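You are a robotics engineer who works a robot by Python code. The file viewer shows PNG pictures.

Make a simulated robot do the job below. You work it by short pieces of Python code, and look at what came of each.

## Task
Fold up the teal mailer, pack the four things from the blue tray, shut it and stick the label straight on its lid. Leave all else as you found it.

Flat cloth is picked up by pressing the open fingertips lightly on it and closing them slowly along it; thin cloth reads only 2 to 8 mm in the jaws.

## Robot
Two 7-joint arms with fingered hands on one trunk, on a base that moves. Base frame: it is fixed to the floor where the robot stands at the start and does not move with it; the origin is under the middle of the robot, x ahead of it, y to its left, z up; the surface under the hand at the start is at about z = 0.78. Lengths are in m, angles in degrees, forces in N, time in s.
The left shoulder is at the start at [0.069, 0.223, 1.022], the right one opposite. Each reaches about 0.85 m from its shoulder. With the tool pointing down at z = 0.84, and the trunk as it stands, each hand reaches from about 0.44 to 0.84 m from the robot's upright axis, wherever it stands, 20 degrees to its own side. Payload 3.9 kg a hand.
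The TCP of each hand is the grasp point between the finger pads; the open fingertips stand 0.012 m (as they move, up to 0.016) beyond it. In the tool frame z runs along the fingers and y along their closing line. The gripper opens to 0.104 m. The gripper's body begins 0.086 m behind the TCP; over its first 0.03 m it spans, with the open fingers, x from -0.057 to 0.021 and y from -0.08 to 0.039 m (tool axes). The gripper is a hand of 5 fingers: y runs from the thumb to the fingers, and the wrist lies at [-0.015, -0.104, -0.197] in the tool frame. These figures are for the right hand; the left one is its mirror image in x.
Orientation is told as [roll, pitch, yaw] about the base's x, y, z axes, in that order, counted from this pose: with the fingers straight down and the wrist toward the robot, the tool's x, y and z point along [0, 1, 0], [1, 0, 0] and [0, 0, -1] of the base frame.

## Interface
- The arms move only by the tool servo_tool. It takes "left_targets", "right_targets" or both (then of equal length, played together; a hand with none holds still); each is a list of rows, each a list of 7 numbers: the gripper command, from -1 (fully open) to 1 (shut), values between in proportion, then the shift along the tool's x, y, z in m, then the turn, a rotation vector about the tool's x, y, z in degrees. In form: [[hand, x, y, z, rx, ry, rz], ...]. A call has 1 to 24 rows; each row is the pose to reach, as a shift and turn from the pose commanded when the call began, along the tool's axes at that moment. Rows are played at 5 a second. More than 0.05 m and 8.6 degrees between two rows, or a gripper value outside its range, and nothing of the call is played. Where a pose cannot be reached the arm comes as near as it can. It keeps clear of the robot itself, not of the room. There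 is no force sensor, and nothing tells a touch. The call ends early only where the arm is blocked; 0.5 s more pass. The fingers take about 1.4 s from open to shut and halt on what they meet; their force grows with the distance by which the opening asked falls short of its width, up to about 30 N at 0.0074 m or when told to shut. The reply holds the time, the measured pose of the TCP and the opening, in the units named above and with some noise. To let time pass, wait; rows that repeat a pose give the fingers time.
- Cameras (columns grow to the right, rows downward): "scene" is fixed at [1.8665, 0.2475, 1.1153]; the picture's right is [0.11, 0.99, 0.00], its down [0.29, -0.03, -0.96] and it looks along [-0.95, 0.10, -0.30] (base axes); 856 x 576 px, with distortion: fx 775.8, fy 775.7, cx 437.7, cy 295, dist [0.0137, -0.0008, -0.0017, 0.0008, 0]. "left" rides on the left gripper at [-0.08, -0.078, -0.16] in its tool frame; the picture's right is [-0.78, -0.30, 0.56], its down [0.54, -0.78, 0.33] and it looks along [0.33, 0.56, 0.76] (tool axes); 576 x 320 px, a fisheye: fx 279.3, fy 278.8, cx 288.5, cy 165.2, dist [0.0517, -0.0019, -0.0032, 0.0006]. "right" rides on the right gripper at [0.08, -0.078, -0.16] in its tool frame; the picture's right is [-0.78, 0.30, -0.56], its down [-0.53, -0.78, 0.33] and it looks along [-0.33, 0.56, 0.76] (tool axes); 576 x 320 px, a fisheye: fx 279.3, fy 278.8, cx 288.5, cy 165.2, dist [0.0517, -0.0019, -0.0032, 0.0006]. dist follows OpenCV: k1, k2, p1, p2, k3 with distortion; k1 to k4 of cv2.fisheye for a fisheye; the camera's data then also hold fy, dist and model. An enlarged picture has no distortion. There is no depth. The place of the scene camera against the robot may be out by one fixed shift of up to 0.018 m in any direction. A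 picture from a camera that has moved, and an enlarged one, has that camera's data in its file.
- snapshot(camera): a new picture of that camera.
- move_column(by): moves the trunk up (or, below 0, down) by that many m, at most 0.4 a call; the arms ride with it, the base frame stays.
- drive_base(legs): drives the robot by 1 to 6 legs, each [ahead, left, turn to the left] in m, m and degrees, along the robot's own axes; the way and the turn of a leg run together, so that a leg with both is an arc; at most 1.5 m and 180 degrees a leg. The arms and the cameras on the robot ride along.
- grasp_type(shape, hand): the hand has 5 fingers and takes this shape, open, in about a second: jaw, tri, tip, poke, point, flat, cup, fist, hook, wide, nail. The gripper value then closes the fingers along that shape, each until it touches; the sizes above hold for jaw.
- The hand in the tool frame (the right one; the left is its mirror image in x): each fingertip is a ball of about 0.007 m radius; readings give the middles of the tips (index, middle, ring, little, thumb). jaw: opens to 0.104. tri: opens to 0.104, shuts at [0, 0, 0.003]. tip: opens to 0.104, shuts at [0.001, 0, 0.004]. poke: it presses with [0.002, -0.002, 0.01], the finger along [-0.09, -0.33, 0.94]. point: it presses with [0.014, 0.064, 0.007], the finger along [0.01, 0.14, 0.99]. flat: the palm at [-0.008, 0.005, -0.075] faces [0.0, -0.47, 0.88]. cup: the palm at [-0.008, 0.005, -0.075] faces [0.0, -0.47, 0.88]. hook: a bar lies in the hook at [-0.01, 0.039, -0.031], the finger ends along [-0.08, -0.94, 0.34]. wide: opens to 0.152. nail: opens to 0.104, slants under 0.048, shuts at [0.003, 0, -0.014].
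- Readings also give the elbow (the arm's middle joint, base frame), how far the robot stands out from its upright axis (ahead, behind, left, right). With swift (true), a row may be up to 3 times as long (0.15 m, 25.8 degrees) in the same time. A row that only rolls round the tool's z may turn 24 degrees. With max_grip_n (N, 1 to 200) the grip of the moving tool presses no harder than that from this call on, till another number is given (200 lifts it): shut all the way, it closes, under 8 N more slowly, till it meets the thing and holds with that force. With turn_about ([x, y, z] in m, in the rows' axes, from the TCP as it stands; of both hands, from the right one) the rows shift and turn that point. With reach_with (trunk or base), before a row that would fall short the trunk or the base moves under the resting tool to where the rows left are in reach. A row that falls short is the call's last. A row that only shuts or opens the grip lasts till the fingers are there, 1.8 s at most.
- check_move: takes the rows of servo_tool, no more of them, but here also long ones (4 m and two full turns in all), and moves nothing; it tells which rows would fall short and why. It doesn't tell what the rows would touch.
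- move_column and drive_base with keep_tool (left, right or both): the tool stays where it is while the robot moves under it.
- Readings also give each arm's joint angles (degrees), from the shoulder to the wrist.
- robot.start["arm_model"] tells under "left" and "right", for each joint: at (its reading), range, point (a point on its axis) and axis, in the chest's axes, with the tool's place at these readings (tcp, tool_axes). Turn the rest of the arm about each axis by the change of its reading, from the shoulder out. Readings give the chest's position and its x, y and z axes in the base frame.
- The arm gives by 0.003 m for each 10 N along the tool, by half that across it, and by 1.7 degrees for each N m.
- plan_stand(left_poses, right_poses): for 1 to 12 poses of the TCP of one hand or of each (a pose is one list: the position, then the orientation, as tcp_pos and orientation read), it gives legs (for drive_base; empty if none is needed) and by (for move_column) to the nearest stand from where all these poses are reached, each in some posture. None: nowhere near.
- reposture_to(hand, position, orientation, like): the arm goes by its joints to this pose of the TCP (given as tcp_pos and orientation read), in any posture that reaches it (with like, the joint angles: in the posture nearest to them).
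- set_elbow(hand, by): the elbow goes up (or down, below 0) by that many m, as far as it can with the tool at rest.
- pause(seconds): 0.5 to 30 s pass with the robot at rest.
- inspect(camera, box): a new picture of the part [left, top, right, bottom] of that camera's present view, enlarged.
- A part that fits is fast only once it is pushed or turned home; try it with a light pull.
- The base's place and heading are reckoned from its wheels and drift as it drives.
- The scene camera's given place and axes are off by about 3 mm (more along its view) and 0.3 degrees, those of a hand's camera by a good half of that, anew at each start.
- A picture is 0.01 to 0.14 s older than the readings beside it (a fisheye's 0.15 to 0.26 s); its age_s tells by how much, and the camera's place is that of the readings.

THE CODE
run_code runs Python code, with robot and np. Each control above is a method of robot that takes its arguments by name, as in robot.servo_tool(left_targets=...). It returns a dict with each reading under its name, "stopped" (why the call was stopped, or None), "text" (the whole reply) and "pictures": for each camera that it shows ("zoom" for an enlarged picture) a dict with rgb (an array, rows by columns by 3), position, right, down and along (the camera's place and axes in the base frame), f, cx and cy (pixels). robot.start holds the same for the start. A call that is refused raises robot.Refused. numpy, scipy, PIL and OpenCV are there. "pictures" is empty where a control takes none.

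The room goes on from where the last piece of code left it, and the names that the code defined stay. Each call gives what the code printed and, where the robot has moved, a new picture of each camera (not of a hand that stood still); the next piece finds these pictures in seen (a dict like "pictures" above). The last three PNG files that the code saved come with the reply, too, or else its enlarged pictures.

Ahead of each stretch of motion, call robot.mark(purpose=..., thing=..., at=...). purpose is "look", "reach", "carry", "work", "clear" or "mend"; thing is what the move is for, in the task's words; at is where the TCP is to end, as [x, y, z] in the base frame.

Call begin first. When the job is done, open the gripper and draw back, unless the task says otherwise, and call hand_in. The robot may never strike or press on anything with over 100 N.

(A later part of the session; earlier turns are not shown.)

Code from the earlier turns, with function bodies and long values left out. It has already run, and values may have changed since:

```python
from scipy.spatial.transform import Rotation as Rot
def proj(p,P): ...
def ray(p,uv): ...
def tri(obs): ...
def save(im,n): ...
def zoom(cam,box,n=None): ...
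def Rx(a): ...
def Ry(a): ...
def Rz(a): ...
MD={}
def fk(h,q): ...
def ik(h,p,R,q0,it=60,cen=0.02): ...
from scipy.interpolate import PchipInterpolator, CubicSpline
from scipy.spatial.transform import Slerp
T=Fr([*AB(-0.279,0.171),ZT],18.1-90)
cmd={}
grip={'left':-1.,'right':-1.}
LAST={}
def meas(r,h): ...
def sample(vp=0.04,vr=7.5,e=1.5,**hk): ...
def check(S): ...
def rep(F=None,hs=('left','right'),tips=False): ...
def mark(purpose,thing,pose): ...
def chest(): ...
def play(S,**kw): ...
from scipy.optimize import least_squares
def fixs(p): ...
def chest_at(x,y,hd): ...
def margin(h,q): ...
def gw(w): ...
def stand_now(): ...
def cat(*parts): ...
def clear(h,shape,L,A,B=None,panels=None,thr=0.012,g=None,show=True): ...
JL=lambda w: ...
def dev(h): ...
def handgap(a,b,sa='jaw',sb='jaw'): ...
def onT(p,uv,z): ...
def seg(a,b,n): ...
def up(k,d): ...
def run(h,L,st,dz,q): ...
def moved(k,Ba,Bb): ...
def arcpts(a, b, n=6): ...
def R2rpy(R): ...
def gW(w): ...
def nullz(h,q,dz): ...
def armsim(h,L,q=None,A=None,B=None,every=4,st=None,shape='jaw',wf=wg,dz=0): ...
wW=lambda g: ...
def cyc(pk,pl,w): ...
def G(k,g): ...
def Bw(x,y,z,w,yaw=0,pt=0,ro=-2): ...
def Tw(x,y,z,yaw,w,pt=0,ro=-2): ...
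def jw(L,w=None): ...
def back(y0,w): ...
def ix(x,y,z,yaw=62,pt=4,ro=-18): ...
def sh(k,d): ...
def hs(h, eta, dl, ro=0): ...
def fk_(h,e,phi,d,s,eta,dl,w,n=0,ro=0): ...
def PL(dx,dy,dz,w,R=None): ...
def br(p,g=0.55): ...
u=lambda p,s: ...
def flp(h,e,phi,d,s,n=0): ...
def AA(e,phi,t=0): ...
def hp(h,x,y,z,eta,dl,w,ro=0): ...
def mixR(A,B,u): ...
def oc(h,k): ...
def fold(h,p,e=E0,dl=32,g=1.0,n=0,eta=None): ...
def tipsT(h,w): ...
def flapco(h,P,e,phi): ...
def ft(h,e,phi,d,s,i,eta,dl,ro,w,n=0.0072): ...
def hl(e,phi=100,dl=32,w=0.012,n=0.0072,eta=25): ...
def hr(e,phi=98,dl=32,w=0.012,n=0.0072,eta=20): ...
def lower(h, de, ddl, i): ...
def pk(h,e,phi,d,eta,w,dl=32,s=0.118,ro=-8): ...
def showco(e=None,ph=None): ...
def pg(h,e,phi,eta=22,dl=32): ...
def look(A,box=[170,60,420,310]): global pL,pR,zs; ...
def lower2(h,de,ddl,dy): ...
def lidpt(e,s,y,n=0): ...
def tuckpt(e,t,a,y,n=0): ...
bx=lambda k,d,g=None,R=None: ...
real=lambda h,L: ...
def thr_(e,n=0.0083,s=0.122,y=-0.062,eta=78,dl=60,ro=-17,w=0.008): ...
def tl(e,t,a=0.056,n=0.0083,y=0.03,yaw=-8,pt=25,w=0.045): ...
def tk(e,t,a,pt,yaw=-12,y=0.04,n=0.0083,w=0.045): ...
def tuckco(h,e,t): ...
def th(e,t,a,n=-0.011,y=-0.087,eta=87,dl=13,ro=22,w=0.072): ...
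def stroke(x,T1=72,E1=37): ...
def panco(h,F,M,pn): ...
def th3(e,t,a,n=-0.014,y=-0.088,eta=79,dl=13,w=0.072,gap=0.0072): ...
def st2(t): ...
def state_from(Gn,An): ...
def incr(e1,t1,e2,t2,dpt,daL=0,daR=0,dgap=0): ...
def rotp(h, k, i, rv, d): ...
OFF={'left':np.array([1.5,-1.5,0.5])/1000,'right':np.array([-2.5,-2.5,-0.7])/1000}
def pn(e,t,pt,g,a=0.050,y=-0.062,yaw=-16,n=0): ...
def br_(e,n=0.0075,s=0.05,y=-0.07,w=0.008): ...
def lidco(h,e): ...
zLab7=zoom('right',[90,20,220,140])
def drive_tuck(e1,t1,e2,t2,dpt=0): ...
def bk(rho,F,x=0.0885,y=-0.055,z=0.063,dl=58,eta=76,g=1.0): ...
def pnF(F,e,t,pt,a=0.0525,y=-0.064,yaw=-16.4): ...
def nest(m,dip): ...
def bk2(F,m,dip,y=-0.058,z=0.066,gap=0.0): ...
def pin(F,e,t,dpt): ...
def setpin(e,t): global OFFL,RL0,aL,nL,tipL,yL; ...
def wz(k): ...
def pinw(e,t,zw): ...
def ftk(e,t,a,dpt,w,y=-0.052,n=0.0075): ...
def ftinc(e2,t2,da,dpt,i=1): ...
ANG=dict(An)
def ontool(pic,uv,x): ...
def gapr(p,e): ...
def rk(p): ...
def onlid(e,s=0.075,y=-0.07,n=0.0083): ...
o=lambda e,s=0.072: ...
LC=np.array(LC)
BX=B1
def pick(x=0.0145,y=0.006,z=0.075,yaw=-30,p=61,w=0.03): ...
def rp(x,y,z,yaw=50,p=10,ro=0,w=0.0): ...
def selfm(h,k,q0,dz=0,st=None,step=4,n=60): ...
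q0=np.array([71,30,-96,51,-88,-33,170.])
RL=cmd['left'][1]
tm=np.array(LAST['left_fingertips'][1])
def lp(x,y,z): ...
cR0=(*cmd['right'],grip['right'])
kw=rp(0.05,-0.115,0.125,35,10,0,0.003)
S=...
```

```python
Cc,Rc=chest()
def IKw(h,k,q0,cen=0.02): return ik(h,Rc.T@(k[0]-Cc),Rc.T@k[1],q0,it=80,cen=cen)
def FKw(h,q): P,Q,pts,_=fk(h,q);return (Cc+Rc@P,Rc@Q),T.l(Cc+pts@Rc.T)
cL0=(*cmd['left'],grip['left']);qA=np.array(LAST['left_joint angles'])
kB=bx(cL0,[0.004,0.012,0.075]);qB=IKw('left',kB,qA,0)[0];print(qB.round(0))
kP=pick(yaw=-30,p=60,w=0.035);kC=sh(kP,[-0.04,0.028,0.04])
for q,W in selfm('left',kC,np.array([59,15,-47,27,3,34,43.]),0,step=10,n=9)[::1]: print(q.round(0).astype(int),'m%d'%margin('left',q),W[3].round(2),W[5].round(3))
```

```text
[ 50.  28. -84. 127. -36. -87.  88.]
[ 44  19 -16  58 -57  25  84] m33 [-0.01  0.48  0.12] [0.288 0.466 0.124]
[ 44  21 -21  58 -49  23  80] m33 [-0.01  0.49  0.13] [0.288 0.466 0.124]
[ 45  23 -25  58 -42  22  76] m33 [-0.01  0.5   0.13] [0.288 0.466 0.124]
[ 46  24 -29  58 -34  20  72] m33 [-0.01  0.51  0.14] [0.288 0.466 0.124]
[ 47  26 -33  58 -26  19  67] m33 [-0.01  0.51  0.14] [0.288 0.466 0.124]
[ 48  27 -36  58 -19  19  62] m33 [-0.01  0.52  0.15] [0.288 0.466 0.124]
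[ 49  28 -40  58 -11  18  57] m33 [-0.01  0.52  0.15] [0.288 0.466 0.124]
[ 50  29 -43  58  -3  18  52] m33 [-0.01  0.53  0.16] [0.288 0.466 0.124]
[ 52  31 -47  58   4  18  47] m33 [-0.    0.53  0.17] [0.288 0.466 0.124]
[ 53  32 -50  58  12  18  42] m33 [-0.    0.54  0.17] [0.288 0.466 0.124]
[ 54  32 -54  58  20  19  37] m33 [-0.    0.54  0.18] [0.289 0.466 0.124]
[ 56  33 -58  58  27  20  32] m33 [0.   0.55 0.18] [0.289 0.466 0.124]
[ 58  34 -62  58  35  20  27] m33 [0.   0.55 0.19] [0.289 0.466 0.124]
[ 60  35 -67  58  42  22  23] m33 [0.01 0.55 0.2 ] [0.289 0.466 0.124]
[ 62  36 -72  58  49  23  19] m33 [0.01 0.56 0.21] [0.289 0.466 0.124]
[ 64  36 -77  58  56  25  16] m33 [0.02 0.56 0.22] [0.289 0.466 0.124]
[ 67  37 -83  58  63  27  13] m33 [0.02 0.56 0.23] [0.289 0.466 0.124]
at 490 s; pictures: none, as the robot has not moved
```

```python
qC=IKw('left',kC,np.array([53,32,-50,58,12,18,42.]),0)[0]
JP=[]
for t in np.linspace(0,1,11):
    k,W=FKw('left',qB*(1-t)+qC*t);JP.append((*k,gw(0.04)));print(round(t,1),T.l(k[0]).round(3),np.round(R2rpy(T.R.T@k[1])),'wr',W[5].round(2),'elb',W[3].round(2))
clear('left','jaw',JP,ANG,thr=0.04);print([handgap(a,kw)[0] for a in JP])
S=sample(left=[kB]+JP[1:-1]+[kC,kP]);check(S)
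print(robot.start['text'][:1500] if 'text' in robot.start else '')
```

```text
0.0 [0.194 0.165 0.137] [-13. -48.   2.] wr [-0.02  0.22  0.19] elb [-0.01  0.52  0.15]
0.1 [0.229 0.158 0.116] [ -4. -47.  -8.] wr [0.02 0.22 0.17] elb [-0.01  0.52  0.15]
0.2 [0.264 0.158 0.097] [  2. -44. -16.] wr [0.06 0.23 0.17] elb [-0.01  0.52  0.15]
0.3 [0.298 0.163 0.081] [  5. -42. -22.] wr [0.1  0.24 0.16] elb [-0.01  0.52  0.15]
0.4 [0.33  0.174 0.069] [  6. -40. -26.] wr [0.14 0.26 0.15] elb [-0.01  0.52  0.16]
0.5 [0.36  0.189 0.062] [  6. -40. -29.] wr [0.18 0.28 0.15] elb [-0.01  0.53  0.16]
0.6 [0.388 0.209 0.061] [  5. -41. -31.] wr [0.21 0.31 0.14] elb [-0.    0.53  0.16]
0.7 [0.415 0.234 0.067] [  3. -43. -32.] wr [0.24 0.35 0.14] elb [-0.    0.53  0.16]
0.8 [0.439 0.264 0.078] [  2. -47. -32.] wr [0.26 0.39 0.13] elb [-0.    0.53  0.17]
0.9 [0.46  0.301 0.095] [  1. -53. -31.] wr [0.28 0.43 0.13] elb [-0.    0.54  0.17]
1.0 [0.476 0.345 0.116] [  0. -60. -29.] wr [0.29 0.47 0.12] elb [-0.    0.54  0.17]
  0 ['f-thumb 37', 'lid-thumb 39', 'tuck-thumb 39']
  1 ['f-thumb 14', 'lid-thumb 11', 'tuck-thumb 12']
  2 ['f-thumb 10', 'lid-thumb -8', 'tuck-thumb 8']
  3 ['f-thumb 15', 'b-fing 32', 'lid-thumb -9', 'tuck-thumb 13']
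  4 ['base-thumb 40', 'f-thumb 27', 'b-fing 0', 'lid-thumb -12', 'tuck-thumb 24']
  5 ['base-thumb 33', 'f-wrist 30', 'b-thumb 5', 'efl-wrist 33', 'lid-thumb -13', 'tuck-wrist 30', 'dl-wrist 30', 'sl-wrist 29', 'rl-wrist 28', 'il-wrist 28']
  6 ['base-thumb 36', 'f-cam 29', 'b-thumb -8', 'efl-wrist 32', 'ebl-thumb 28', 'lid-thumb -14', 'tuck-cam 28', 'dl-thumb 18', 'sl-wrist 24', 'rl-thumb 19', 'il-thumb 19']
  7 ['f-cam 38', 'b-thumb -12', 'ebl-thumb 7', 'lid-thumb -13', 'tuck-cam 36', 'dl-thumb -1', 'sl-thumb 4', 'rl-thumb -1', 'il-thumb -1']
  8 ['b-thumb 6', 'efl-cam 37', 'ebl-thumb 8', 'lid-thumb 11', 'dl-thumb 12', 'sl-thumb 4', 'rl-thumb 7', 'il-thumb 10']
  9 ['sl-cam 36', 'rl-cam 36', 'il-cam 40']
[94, 89, 67, 57, 63, 84, 111, 142, 179, 216, 252]
check(15 rows): every row is in reach
time: 0.0
left_tcp_pos: [0.365, 0.4014, 0.9319]
left_orientation: [-0.1, 0.1, 0.0]
left_width: 0.1035
left_shape: jaw
left_fingertips: [[-0.0063, 0.0577, 0.0028], [0.0114, 0.0586, 0.004], [0.0285, 0.0605, 0.0001], [0.0439, 0.057, -0.019], [0.0005, -0.0583, 0.0018]]
left_joint angles: [9.8, 69.3, 43.5, 132.5, 79.6, -102.5, 27.5]
left_elbow: [0.0802, 0.534, 0.917]
right_tcp_pos: [0.6033, 0.0045, 0.9632]
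right_orientation: [-0.2, 0.1, 0.0]
right_width: 0.1033
right_shape: jaw
right_fingertips: [[0.0064, 0.0578, 0.003], [-0.0117, 0.059, 0.0049], [-0.0278, 0.0591, -0.0009], [-0.0426, 0.0572, -0.0184], [0.0001, -0.0591, 0.0016]]
right_joint angles: [112.3, 13.9, -79.1, 83.4, -116.0, 90.7, -113.1]
right_elbow: [0.384, -0.2813, 1.0827]
trunk travel left (down, up): [-0.15, 0.241]
robot x, y, heading: [-0.002, -0.0001, 0.1]
stands out: [0.679, 0.432, 0.61, 0.349]
chest position: [0.0307, 0.0021, 1.03]
chest axes: [[0.9783, -0.0004, -0.2074], [0.0, 1.0, -0.0019], [0.2074, 0.0018, 0.9783]]
at 490 s; pictures: scene
```

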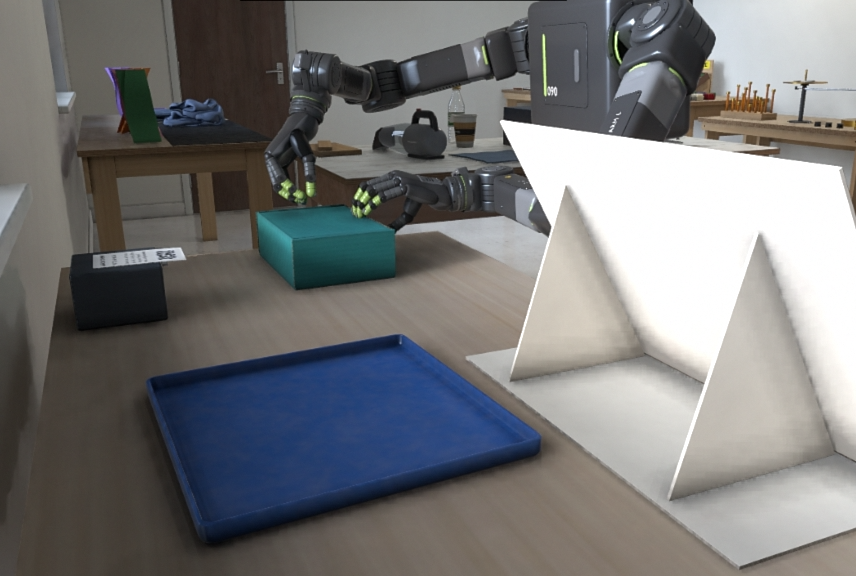

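```python
kC=sh(kP,[-0.038,0.022,0.035]);qC=IKw('left',kC,np.array([50,29,-43,58,-3,18,52.]),0)[0];print(qC.round(0))
Pk=np.array([T.l(kB[0]),[0.25,0.19,0.152],[0.33,0.24,0.155],[0.42,0.305,0.142],T.l(kC[0])])
sk=np.r_[0,np.cumsum(np.linalg.norm(np.diff(Pk,axis=0),axis=1))];fp=PchipInterpolator(sk/sk[-1],Pk);sl=Slerp([0,1],Rot.from_matrix([kB[1],kC[1]]))
N=9;ts=np.linspace(0,1,N+1)
def resq(x):
    Q=np.vstack([qB,x.reshape(-1,7),qC]);out=[]
    for t,q in zip(ts[1:-1],Q[1:-1]):
        k,W=FKw('left',q);out+=list((T.l(k[0])-fp(t))*400)+list(np.degrees(Rot.from_matrix(k[1]@sl(t).as_matrix().T).as_rotvec())*0.3)
    D=np.diff(Q,axis=0);return np.r_[out,(D*[.3,.3,.3,.1,.6,.1,.6]).ravel(),np.diff(D,axis=0).ravel()*0.5]
s=least_squares(resq,np.array([qB*(1-t)+qC*t for t in ts[1:-1]]).ravel());Q=np.vstack([qB,s.x.reshape(-1,7),qC]);JP=[]
for t,q in zip(ts,Q):
    k,W=FKw('left',q);JP.append((*k,gw(0.046-0.011*t)));print(q.round(0).astype(int),T.l(k[0]).round(3),np.round(R2rpy(T.R.T@k[1])),'wr',W[5].round(2),'elb',W[3].round(2))
clear('left','jaw',JP,ANG,thr=0.03);print([handgap(a,kw)[0] for a in JP])
kA=bx(cL0,[0.0,0.0,0.035])
S=sample(left=[kA,kB]+JP[1:-1]+[kC,kP]);check(S);armsim('left',S['left'],every=2)
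```

```text
[ 50.  28. -43.  56.  -4.  19.  51.]
[ 50  28 -84 127 -36 -87  88] [0.194 0.165 0.137] [-13. -48.   2.] wr [-0.02  0.22  0.19] elb [-0.01  0.52  0.15]
[ 48  31 -76 125 -32 -77  85] [0.228 0.179 0.148] [-11. -49.  -1.] wr [0.02 0.24 0.19] elb [-0.02  0.53  0.15]
[ 46  34 -68 121 -29 -66  82] [0.261 0.196 0.153] [-10. -50.  -5.] wr [0.05 0.26 0.2 ] elb [-0.03  0.55  0.15]
[ 44  36 -61 117 -25 -55  78] [0.294 0.216 0.154] [ -8. -50.  -9.] wr [0.09 0.29 0.2 ] elb [-0.04  0.56  0.15]
[ 43  37 -55 111 -21 -43  74] [0.326 0.237 0.155] [ -6. -51. -13.] wr [0.12 0.32 0.2 ] elb [-0.05  0.57  0.15]
[ 42  38 -50 104 -18 -31  70] [0.357 0.259 0.154] [ -4. -52. -17.] wr [0.16 0.35 0.19] elb [-0.05  0.57  0.15]
[ 43  37 -46  95 -14 -18  66] [0.388 0.282 0.149] [ -3. -54. -21.] wr [0.19 0.39 0.18] elb [-0.05  0.57  0.15]
[ 44  36 -44  85 -10  -6  61] [0.419 0.303 0.142] [ -2. -56. -25.] wr [0.23 0.42 0.17] elb [-0.04  0.56  0.15]
[ 47  33 -43  71  -7   7  56] [0.45  0.322 0.13 ] [ -1. -58. -28.] wr [0.26 0.44 0.15] elb [-0.02  0.55  0.15]
[ 50  28 -43  56  -4  19  51] [0.478 0.339 0.111] [ -0. -60. -29.] wr [0.29 0.46 0.12] elb [-0.    0.52  0.16]
[93, 100, 96, 104, 123, 149, 178, 208, 231, 247]
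check(13 rows): every row is in reach
   0 [ 45  26 -87 119 -43 -84  94] m24 elb [-0.03  0.51  0.12] wr [-0.02  0.2   0.13] sign126 box173
   2 [ 49  30 -80 127 -34 -82  87] m17 elb [-0.02  0.53  0.15] wr [-0.    0.23  0.19] sign113 box175
   4 [ 55  38 -76 119 -26 -63  89] m25 elb [-0.01  0.57  0.19] wr [0.07 0.28 0.2 ] sign102 box123
   6 [ 58  44 -73 106 -27 -40  94] m38 elb [-0.02  0.59  0.21] wr [0.15 0.34 0.19] sign105 box89
   8 [ 52  41 -59  86 -47 -12 108] m53 elb [-0.03  0.58  0.19] wr [0.22 0.41 0.17] sign88 box107
   10 [ 43  16 -12  57 -63  27  86] m32 elb [-0.01  0.47  0.12] wr [0.29 0.46 0.12] sign127 box128
   12 [ 55   7  -2  28 -57  37  62] m12 elb [0.04 0.42 0.16] wr [0.33 0.44 0.08] sign166 box93
 => left rows 13 margin 12 err 0.000 sign 88 box 89 table 39 jump 29
at 490 s; pictures: scene
```

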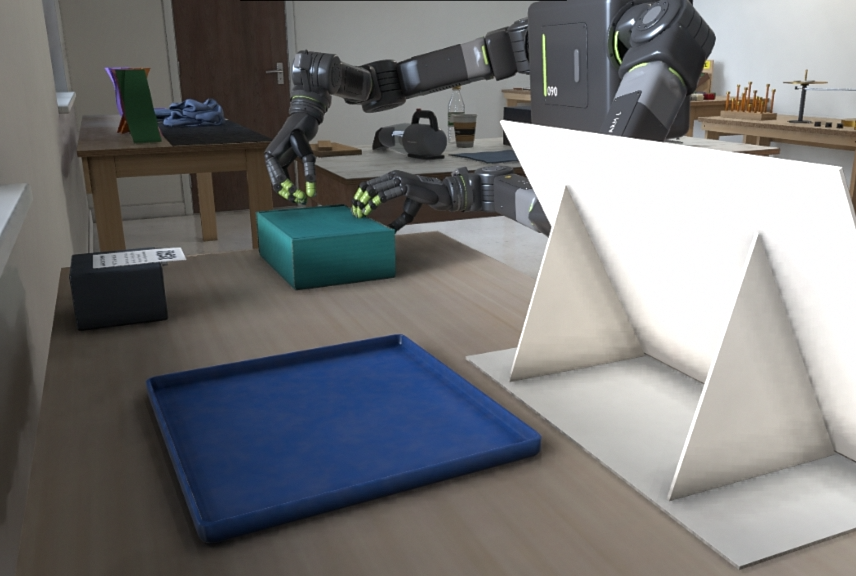

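```python
S=sample(left=[kA,kB],right=[rp(0.03,-0.085,0.118,12,12,22,0.003) if False else bx(kw,[0,0,0])],vp=0.03)
clear('right','jaw',real('right',S['right']),ANG,thr=0.012);clear('left','jaw',real('left',S['left']),ANG,thr=0.008);print(len(S['left']),[handgap(a,b)[0] for a,b in zip(S['left'],S['right'])])
mark('clear','lid of the teal mailer',kB)
play(S);rep(tips=True)
look(AA(0,90,92),[220,150,450,310])
```

```text
0 ['lid-fing 0', 'tuck-fing 6']
10 [68, 70, 74, 78, 82, 88, 95, 94, 93, 94]
left t 492.7 tcp [-84.3  -5.6 139.2] dev mm [-0.1 -0.7  1.9] deg 0.2 w 0.0451 q [ 50  27 -84 128 -36 -88  87] elb [-0.01  0.51  0.15]
   tips [[-62.5, -12.1, 159.6], [-59.9, 3.7, 157.4], [-59.5, 21.9, 157.4], [-64.8, 37.1, 164.2], [-102.6, -6.0, 116.2]]
right t 492.7 tcp [  36.3 -111.2  128.6] dev mm [-0.5 -2.5  1.1] deg 0.4 w 0.0012 q [ 80  40 -78  94  65 -48  20] elb [ 0.02 -0.26  0.29]
   tips [[39.6, -101.6, 125.7], [49.7, -114.9, 126.2], [59.9, -129.0, 130.3], [68.9, -141.4, 142.5], [29.6, -115.6, 124.2]]
at 493 s; pictures: scene, right, left, rl.png, s.png
```

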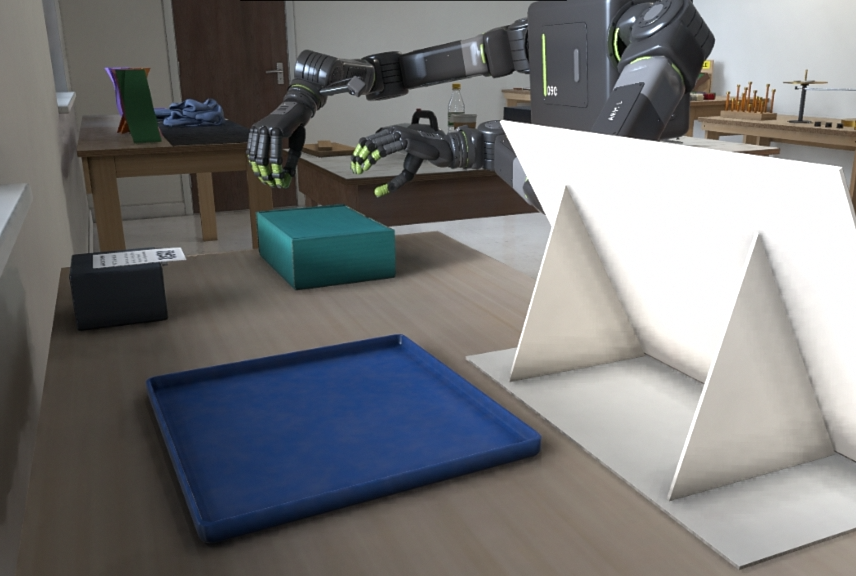

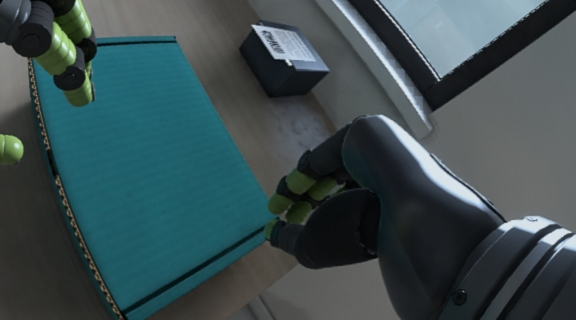

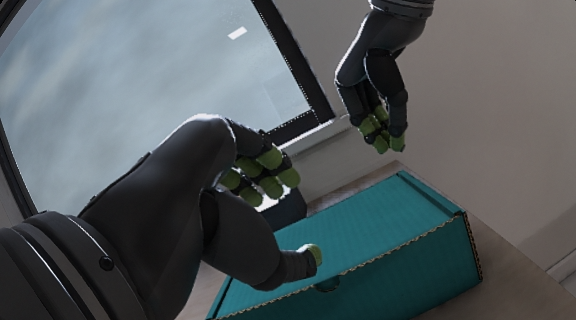

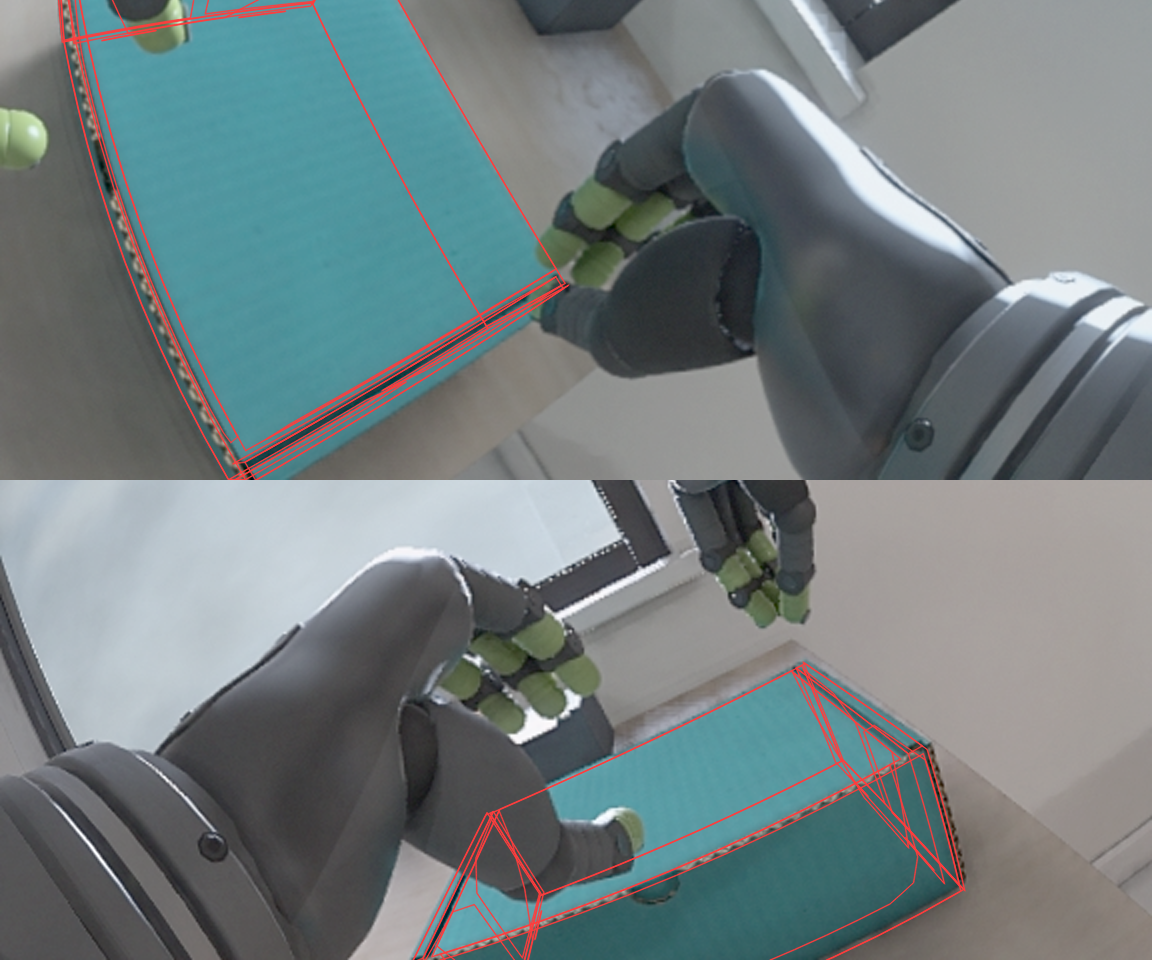

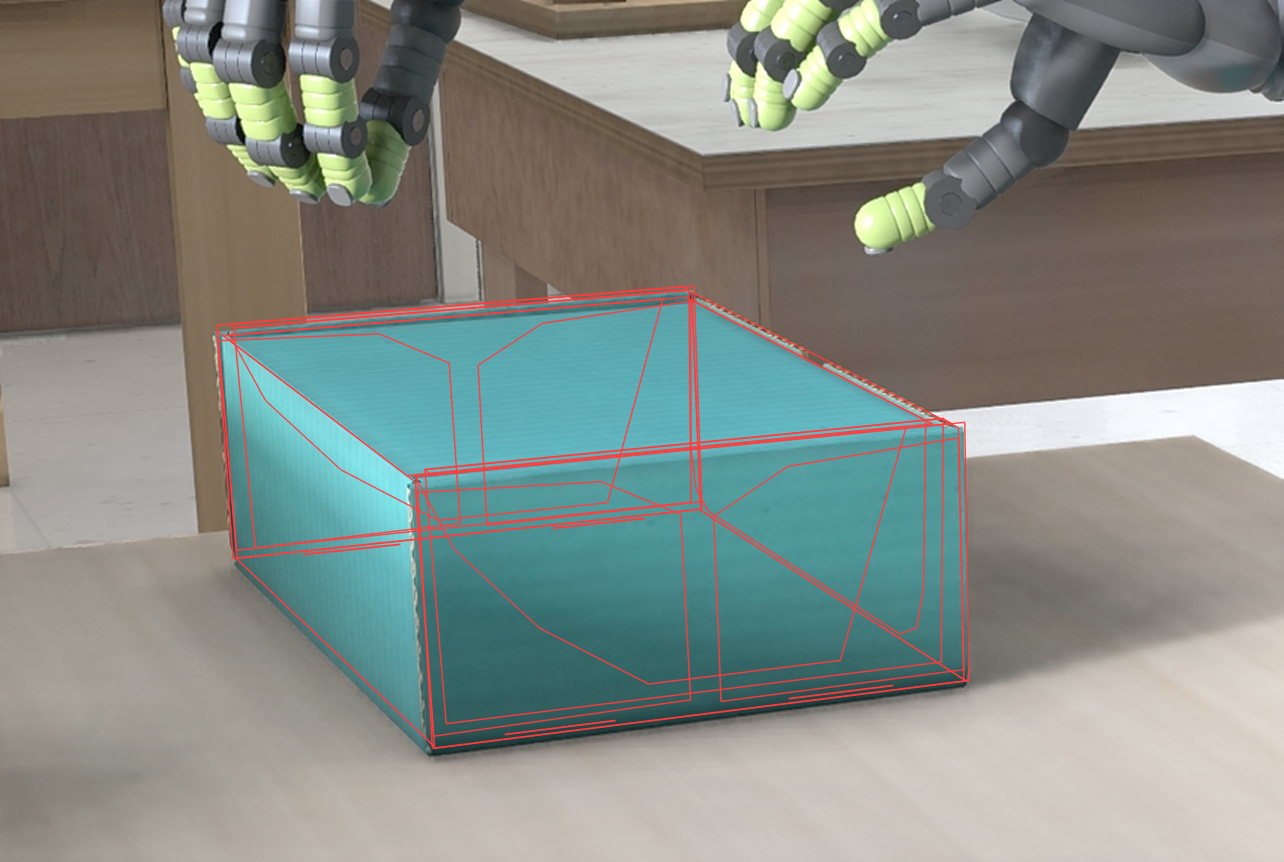

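```python
S=sample(left=JP[1:-1]+[kC],vp=0.033);print(len(S['left']))
mark('reach','label',kP)
play(S);rep(T,tips=True)
zl=zoom('left',[200,120,420,320],'zl.png')
c=proj(robot.snapshot(camera='right')['pictures']['right'],T.w([0.53,0.31,0.08])[None])[0];print(c)
zr=zoom('right',[int(c[0]-55),max(0,int(c[1]-45)),int(c[0]+55),max(0,int(c[1]-45))+100],'zr.png')
zS=fixs(zoom('scene',[60,180,300,340]));save(zS['rgb'],'zs.png')
```

```text
12
left t 495.8 tcp [477.1 337.4 109.4] dev mm [-0.9 -1.2 -1.9] deg 0.4 w 0.0363 q [ 42  15 -10  58 -65  28  86] elb [-0.01  0.46  0.12]
   tips [[488.0, 324.4, 128.6], [495.4, 339.5, 129.2], [501.8, 354.8, 131.0], [499.9, 373.2, 139.3], [468.4, 343.0, 85.5]]
right t 495.8 tcp [319.5  64.7 128.9] dev mm [ 0.7 -1.5  1.4] deg 0.4 w 0.0012 q [ 80  40 -78  95  65 -48  20] elb [ 0.02 -0.26  0.29]
   tips [[322.4, 74.5, 126.0], [333.0, 61.6, 126.5], [343.8, 47.9, 130.6], [353.3, 35.8, 142.8], [313.0, 60.0, 124.5]]
[273.49086704  39.30493145]
at 496 s; pictures: scene, left, zl.png, zr.png, zs.png
```

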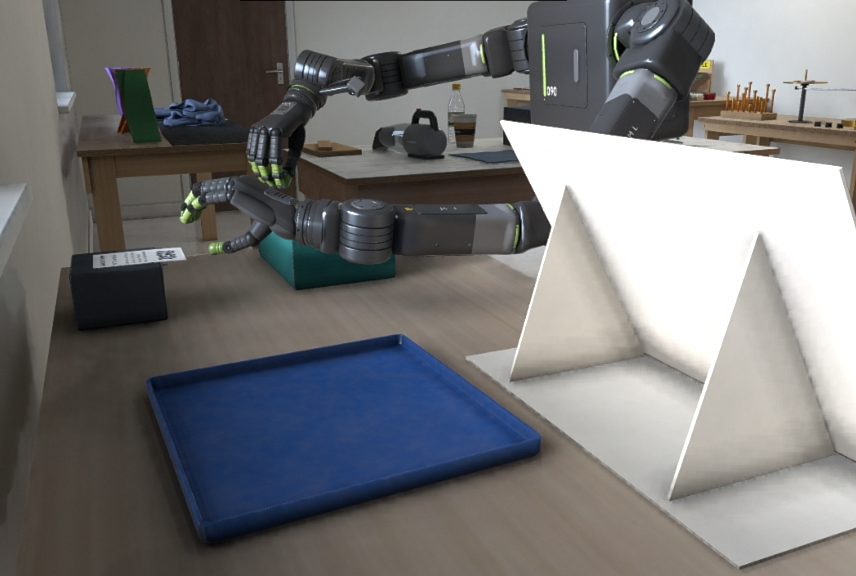

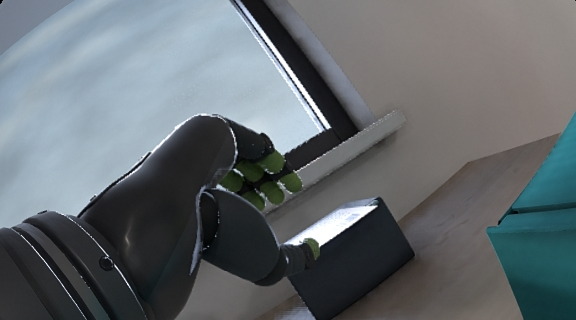

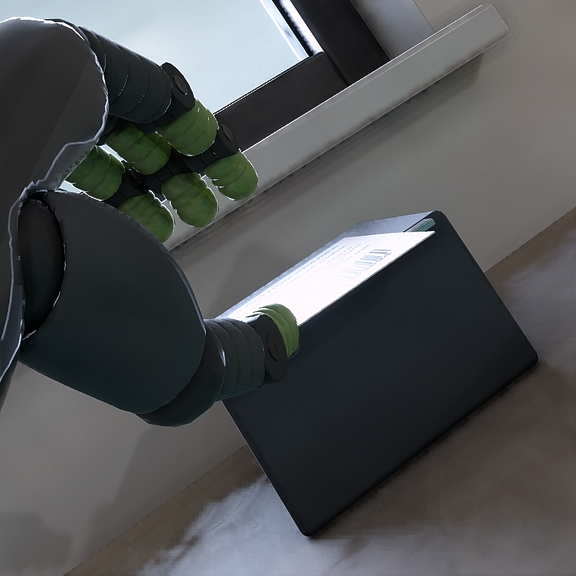

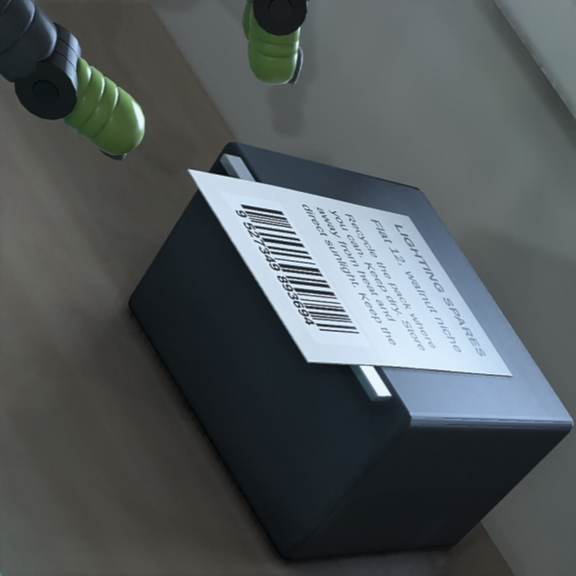

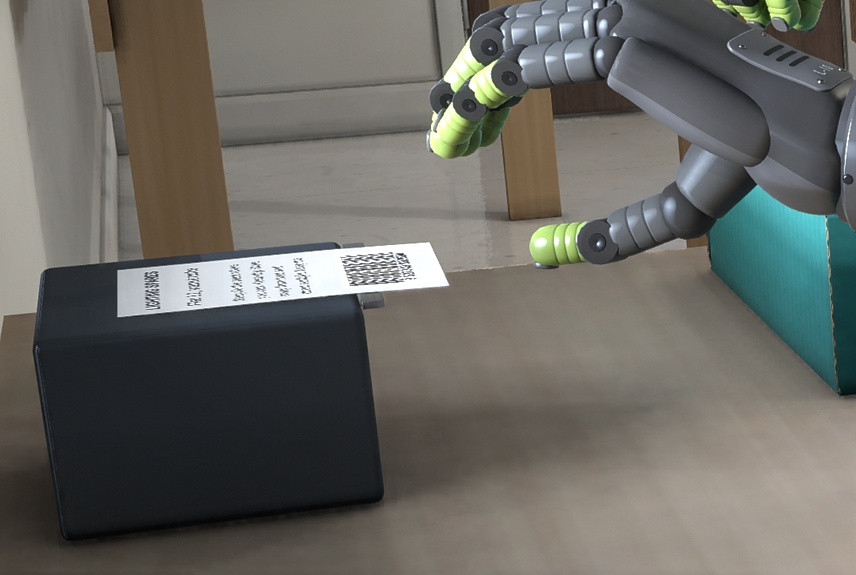

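```python
for nm,ob in (('near right',[(zl,(435,232)),(zr,(306,362)),(zLab7,(387,481))]),('near right 2',[(zl,(435,232)),(zS,(430,242))]),('far right',[(zl,(345,236)),(zr,(513,376)),(zLab7,(427,195))])):
    X,res=tri(ob);print(nm,(T.l(X)*1000).round(1),res)
d=ray(zl,(435,232));o=T.l(zl['position']);d=T.R.T@d;print('left ray at x=.5065',o+d*(0.5065-o[0])/d[0])
d=ray(zl,(300,325));d=T.R.T@d;print('left ray edge at x=.5058',o+d*(0.5058-o[0])/d[0])
print(proj(zS,T.w(LC)).round(0),proj(zr,T.w(LC)).round(0),proj(zl,T.w(LC)).round(0))
p,R=meas(LAST,'left');W=p+np.array(LAST['left_fingertips'])@R.T;print(proj(zS,W).round(0)[[0,4]],proj(zr,W).round(0)[[0,4]],proj(zl,W).round(0)[[0,4]])
```

```text
near right [506.8 269.   75.9] [0.0002, 0.0005, 0.0004]
near right 2 [507.4 269.1  74.5] [0.0011, 0.0011]
far right [620.4 269.5  77.4] [0.0004, 0.001, 0.0007]
left ray at x=.5065 [0.5065     0.26925984 0.07580961]
left ray edge at x=.5058 [0.5058     0.3287426  0.07583297]
[[119. 314.]
 [115. 269.]
 [432. 239.]
 [456. 280.]] [[402. 220.]
 [505. 380.]
 [300. 364.]
 [182. 170.]] [[227. 319.]
 [345. 242.]
 [437. 235.]
 [261. 352.]]
[[484. 126.]
 [554. 244.]] [[268.  59.]
 [108. 126.]] [[234. 183.]
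 [268. 339.]]
at 496 s; pictures: none, as the robot has not moved
```

```python
OFF['left']=np.array([-0.001,-0.0012,-0.002]);LBF=T.sub(0.5062,0.3070,0.7)
kP=pick(x=0.0135,y=0.005,z=0.0763,yaw=-30,p=60.5,w=0.026)
S=sample(left=[G(sh(kP,[-0.017,0.010,0.009]),gw(0.034)),kP],vp=0.014,e=1.3)
clear('left','jaw',real('left',S['left']),ANG,thr=0.025);armsim('left',S['left'],every=100)
mark('reach','label',kP)
play(S);rep(T,tips=True)
zS=fixs(zoom('scene',[100,200,260,307]));save(zS['rgb'],'zs0.png')
print(dev('left'))
```

```text
3 ['sl-cam 22', 'rl-cam 22']
  4 ['ebl-cam 21', 'sl-cam 17', 'rl-cam 17', 'il-cam 24']
   0 [ 43  14  -9  55 -64  29  83] m31 elb [-0.01  0.46  0.12] wr [0.29 0.46 0.11] sign134 box122
   4 [ 55   7  -2  29 -58  38  62] m13 elb [0.04 0.42 0.16] wr [0.33 0.44 0.09] sign167 box92
 => left rows 5 margin 13 err 0.000 sign 134 box 92 table 41 jump 7
left t 497.3 tcp [518.2 313.3  80.2] dev mm [ 0.3 -1.6  0.2] deg 0.3 w 0.0248 q [ 54   6  -2  30 -58  37  63] elb [0.03 0.42 0.16]
   tips [[526.1, 301.9, 94.0], [534.2, 316.5, 95.5], [539.3, 331.2, 98.0], [539.1, 349.4, 106.2], [512.2, 316.3, 65.0]]
right t 497.3 tcp [319.6  64.4 128.8] dev mm [ 0.8 -1.9  1.3] deg 0.4 w 0.0012 q [ 80  40 -78  95  65 -48  20] elb [ 0.02 -0.26  0.29]
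   tips [[322.5, 74.1, 125.9], [333.1, 61.2, 126.4], [343.9, 47.5, 130.5], [353.4, 35.5, 142.7], [313.1, 59.6, 124.4]]
[ 0.19820165 -1.6082215   0.17651754]
at 497 s; pictures: scene, left, zs0.png
```

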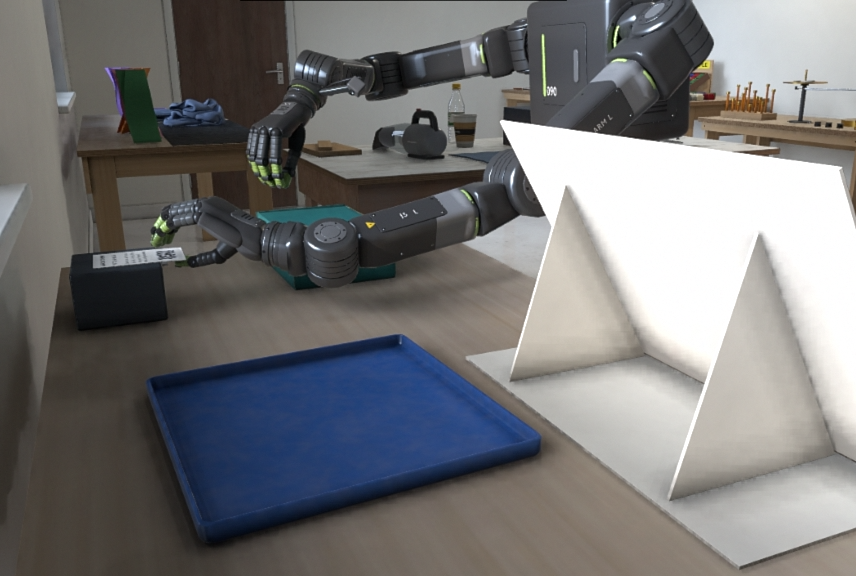

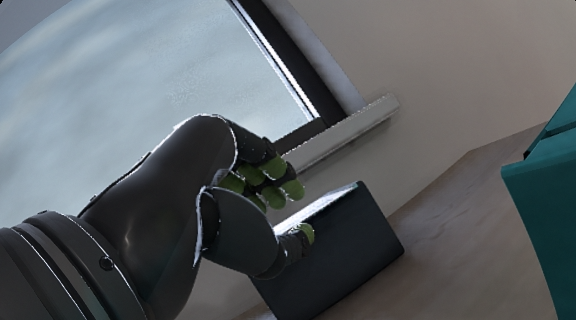

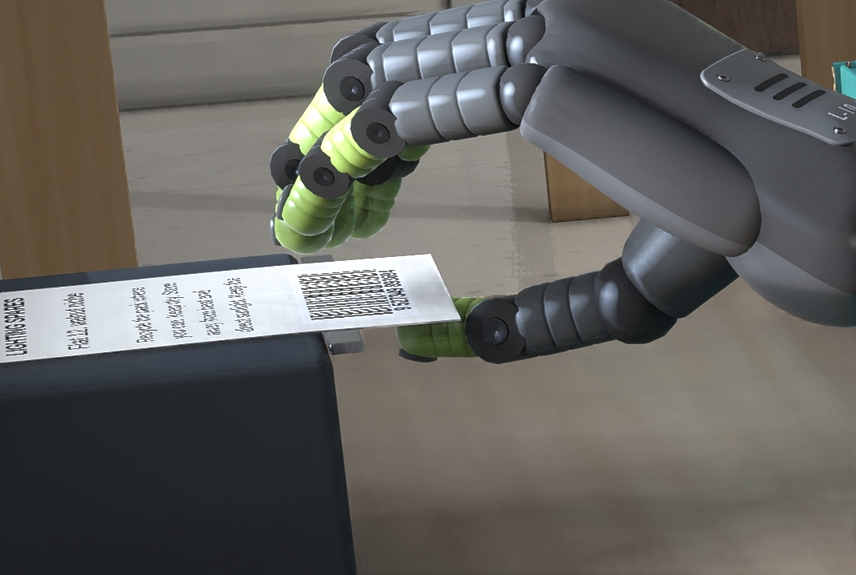

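```python
c0=(*cmd['left'],grip['left']);k1=sh(c0,[0.0015,0,-0.0032])
S={'left':[G(sh(c0,[0.001,0,-0.0025]),gw(0.022)),G(k1,gw(0.015)),G(k1,1.0)]}
mark('reach','label',k1)
play(S,max_grip_n=12);rep(T,('left',),tips=True)
zS=fixs(zoom('scene',[80,200,240,307]));save(zS['rgb'],'zs0.png')
zr=zoom('right',[218,0,328,100],'zr.png');zl=zoom('left',[230,140,400,290],'zl.png')
```

```text
left t 499.7 tcp [520.3 314.2  79.2] dev mm [ 0.8 -0.7  2.4] deg 0.3 w 0.0018 q [ 55   6  -1  28 -58  38  61] elb [0.04 0.42 0.16]
   tips [[523.5, 305.0, 83.2], [531.8, 318.6, 83.0], [534.5, 336.8, 82.2], [533.8, 355.8, 87.7], [518.6, 313.7, 72.9]]
at 500 s; pictures: scene, left, zs0.png, zr.png, zl.png
```

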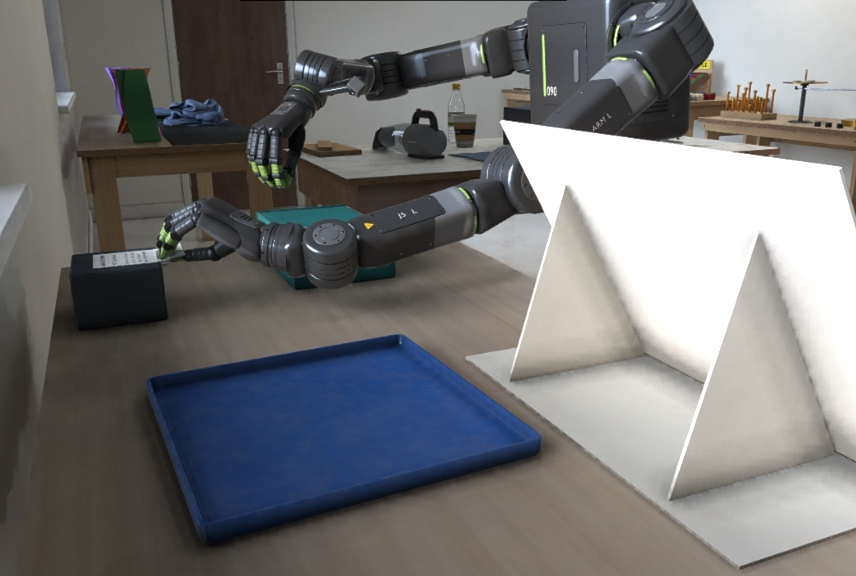

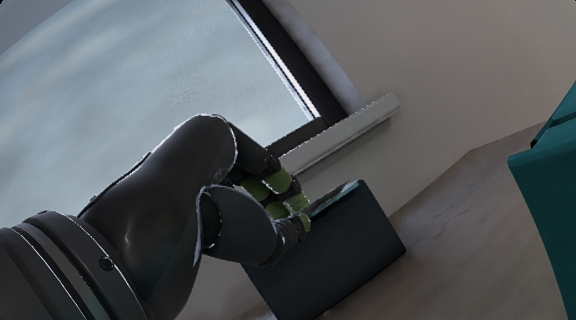

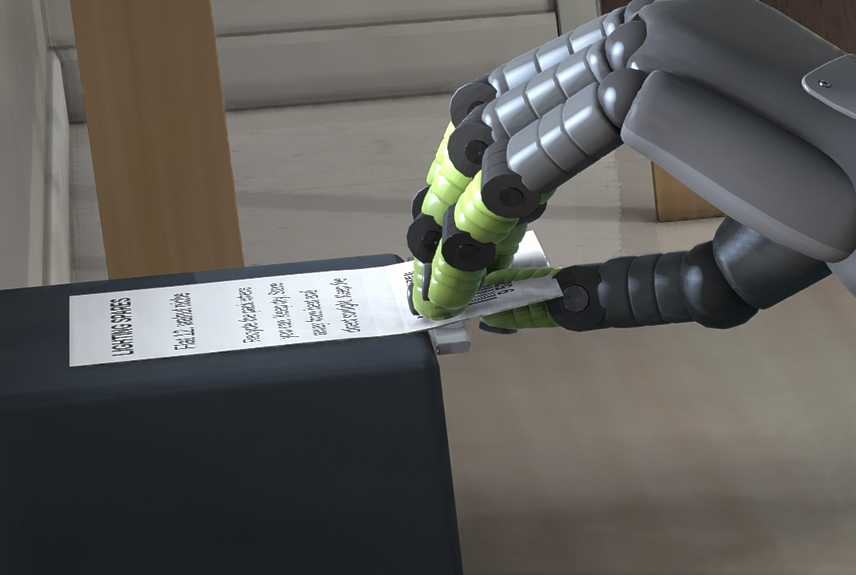

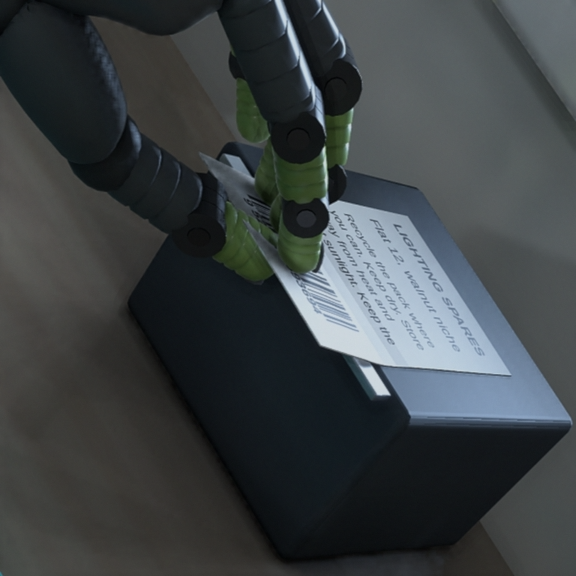

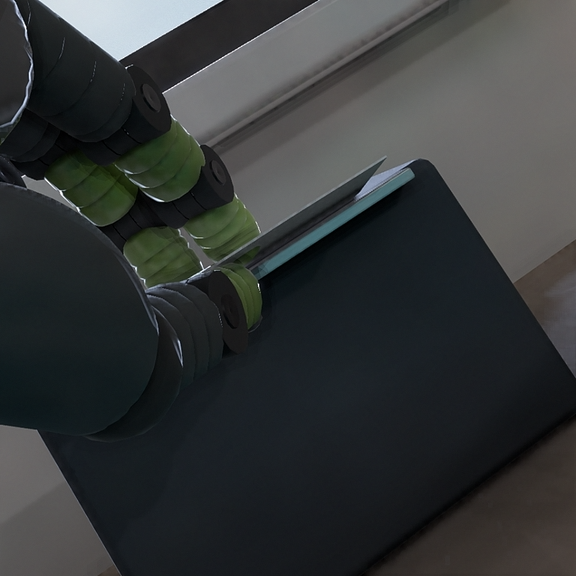

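```python
c0=(*cmd['left'],grip['left']);PT=np.array([0,0,0.0035])
def lrot(k,d,rx=0,ry=0,rz=0,F=None):
    F=F or T;Rn=F.R@Rz(rz)@Ry(ry)@Rx(rx)@F.R.T@k[1];return (k[0]+k[1]@PT+F.R@np.array(d,float)-Rn@PT,Rn,k[2])
S=sample(left=[lrot(c0,[0.001,0,0.010],-1),lrot(c0,[0.007,0,0.032],-9)],vp=0.008,e=1.2);print(len(S['left']))
clear('left','jaw',real('left',S['left']),ANG,thr=0.02)
mark('work','label',S['left'][-1])
play(S);rep(T,('left',),tips=True)
zS=fixs(zoom('scene',[60,180,240,300]));save(zS['rgb'],'zs0.png')
zr=zoom('right',[208,0,328,100],'zr.png');zl=zoom('left',[230,140,400,310],'zl.png')
```

```text
5
  0 ['sl-cam 18', 'rl-cam 18']
left t 501.2 tcp [528.3 313.7 109. ] dev mm [ 1.8 -1.5  0.4] deg 0.2 w 0.0016 q [ 58   5   2  26 -54  39  64] elb [0.04 0.41 0.17]
   tips [[529.7, 305.5, 113.1], [537.7, 321.0, 110.4], [540.6, 337.7, 105.2], [541.6, 356.1, 110.7], [526.5, 313.0, 103.5]]
at 501 s; pictures: scene, left, zs0.png, zr.png, zl.png
```

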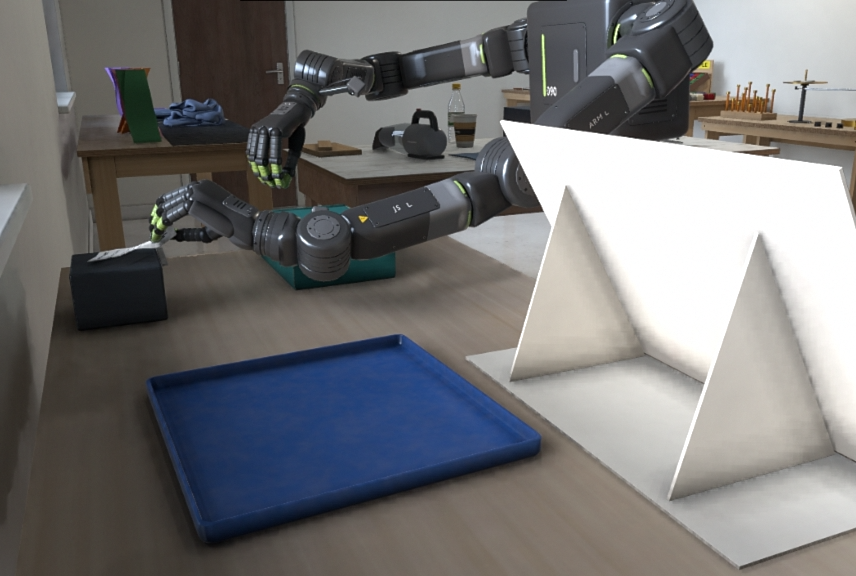

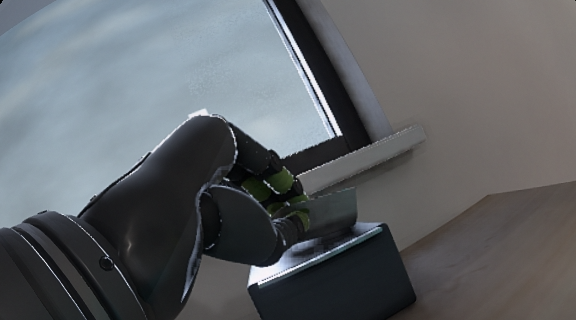

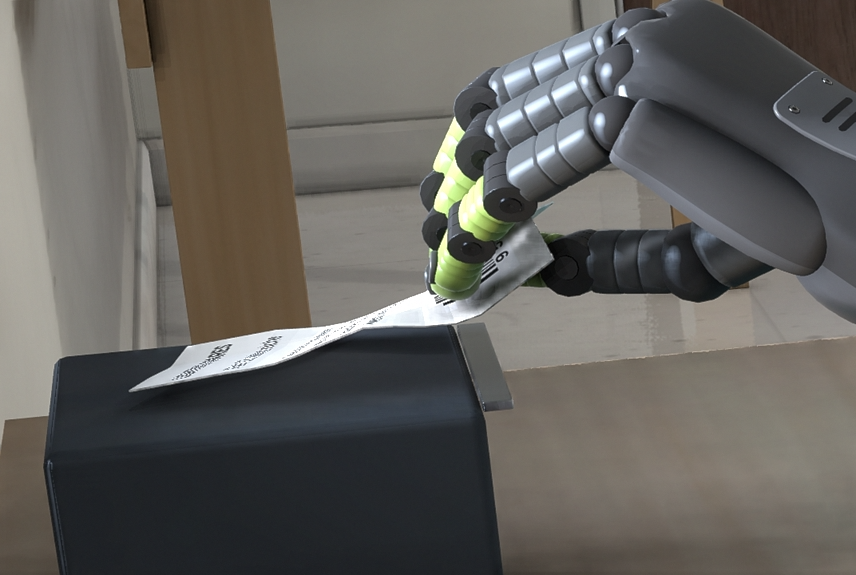

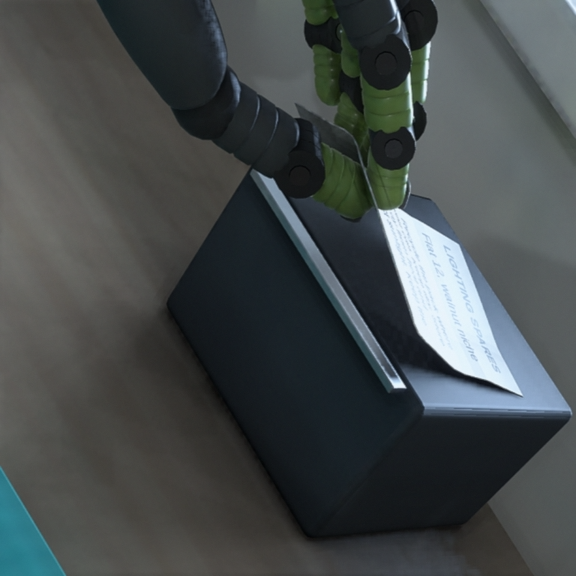

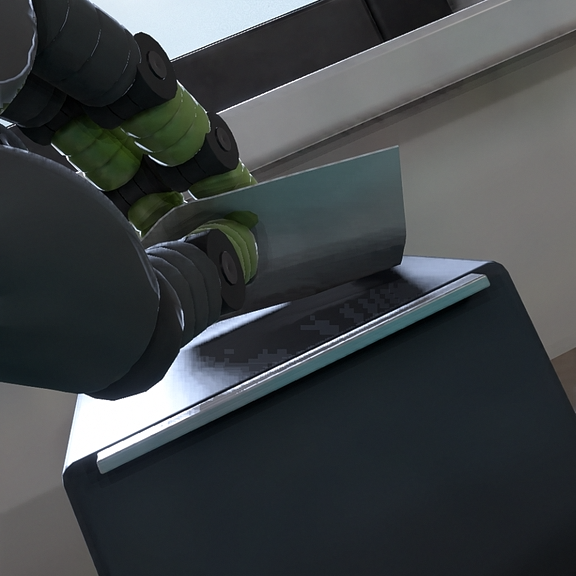

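```python
for nm,ob in (('far right',[(zr,(523,395)),(zS,(190,346))]),('far left',[(zr,(458,241)),(zS,(130,390))]),('near right',[(zl,(398,146)),(zS,(553,204))]),('near left',[(zr,(295,104)),(zS,(553,258))]),('bar r',[(zr,(391,393)),(zl,(490,282))])):
    X,res=tri(ob);print(nm,(T.l(X)*1000).round(1),res)
print(onT(zr,(523,395),0.076),onT(zr,(458,241),0.076))
```

```text
far right [613.1 256.7  75.3] [0.002, 0.002]
far left [627.8 332.1  81.7] [0.0017, 0.0017]
near right [509.8 271.5 110.4] [0.0008, 0.0008]
near left [516.9 344.2 109.6] [0.0006, 0.0006]
bar r [533.5 256.7  72.9] [0.0005, 0.0005]
[0.61622627 0.25726905 0.076     ] [0.64501559 0.34179271 0.076     ]
at 501 s; pictures: none, as the robot has not moved
```

```python
c0=(*cmd['left'],grip['left'])
kU=[lrot(c0,[-0.004,0,0.03],-1.5),lrot(c0,[-0.03,-0.004,0.062],-3),lrot(c0,[-0.085,-0.02,0.076],-3)]
S=sample(left=kU,vp=0.018,e=1.3);print(len(S['left']))
clear('left','jaw',real('left',S['left']),ANG,thr=0.02);check(S)
mark('carry','label',BX.w([-0.041,-0.02,0.10]))
play(S);rep(T,('left',),tips=True)
def cz(cam,P,hw,name=None,hh=None):
    pic=seen[cam] if cam=='scene' else robot.snapshot(camera=cam)['pictures'][cam]
    c=proj(fixs(pic) if cam=='scene' else pic,np.array(P)[None])[0];Hh,Ww=pic['rgb'].shape[:2];hh=hh or hw
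    x0=int(np.clip(c[0]-hw,0,Ww-2*hw));y0=int(np.clip(c[1]-hh,0,Hh-2*hh));z=zoom(cam,[x0,y0,x0+2*hw,y0+2*hh],name);return fixs(z) if cam=='scene' else z
P=cmd['left'][0]+T.R@[0.04,0,-0.02]
zS=cz('scene',P,85,'zs0.png',57);zr=cz('right',P,70,'zr.png');zl=cz('left',P,90,'zl.png')
```

```text
8
check(8 rows): every row is in reach
left t 503.3 tcp [441.  292.2 185.2] dev mm [-0.5 -3.   0.7] deg 0.3 w 0.0001 q [ 39  21 -22  78 -66  10 109] elb [-0.03  0.49  0.11]
   tips [[443.4, 285.1, 189.3], [452.2, 299.6, 186.3], [453.3, 316.0, 180.3], [453.9, 334.7, 184.4], [440.9, 291.8, 179.2]]
at 503 s; pictures: scene, left, zs0.png, zr.png, zl.png
```

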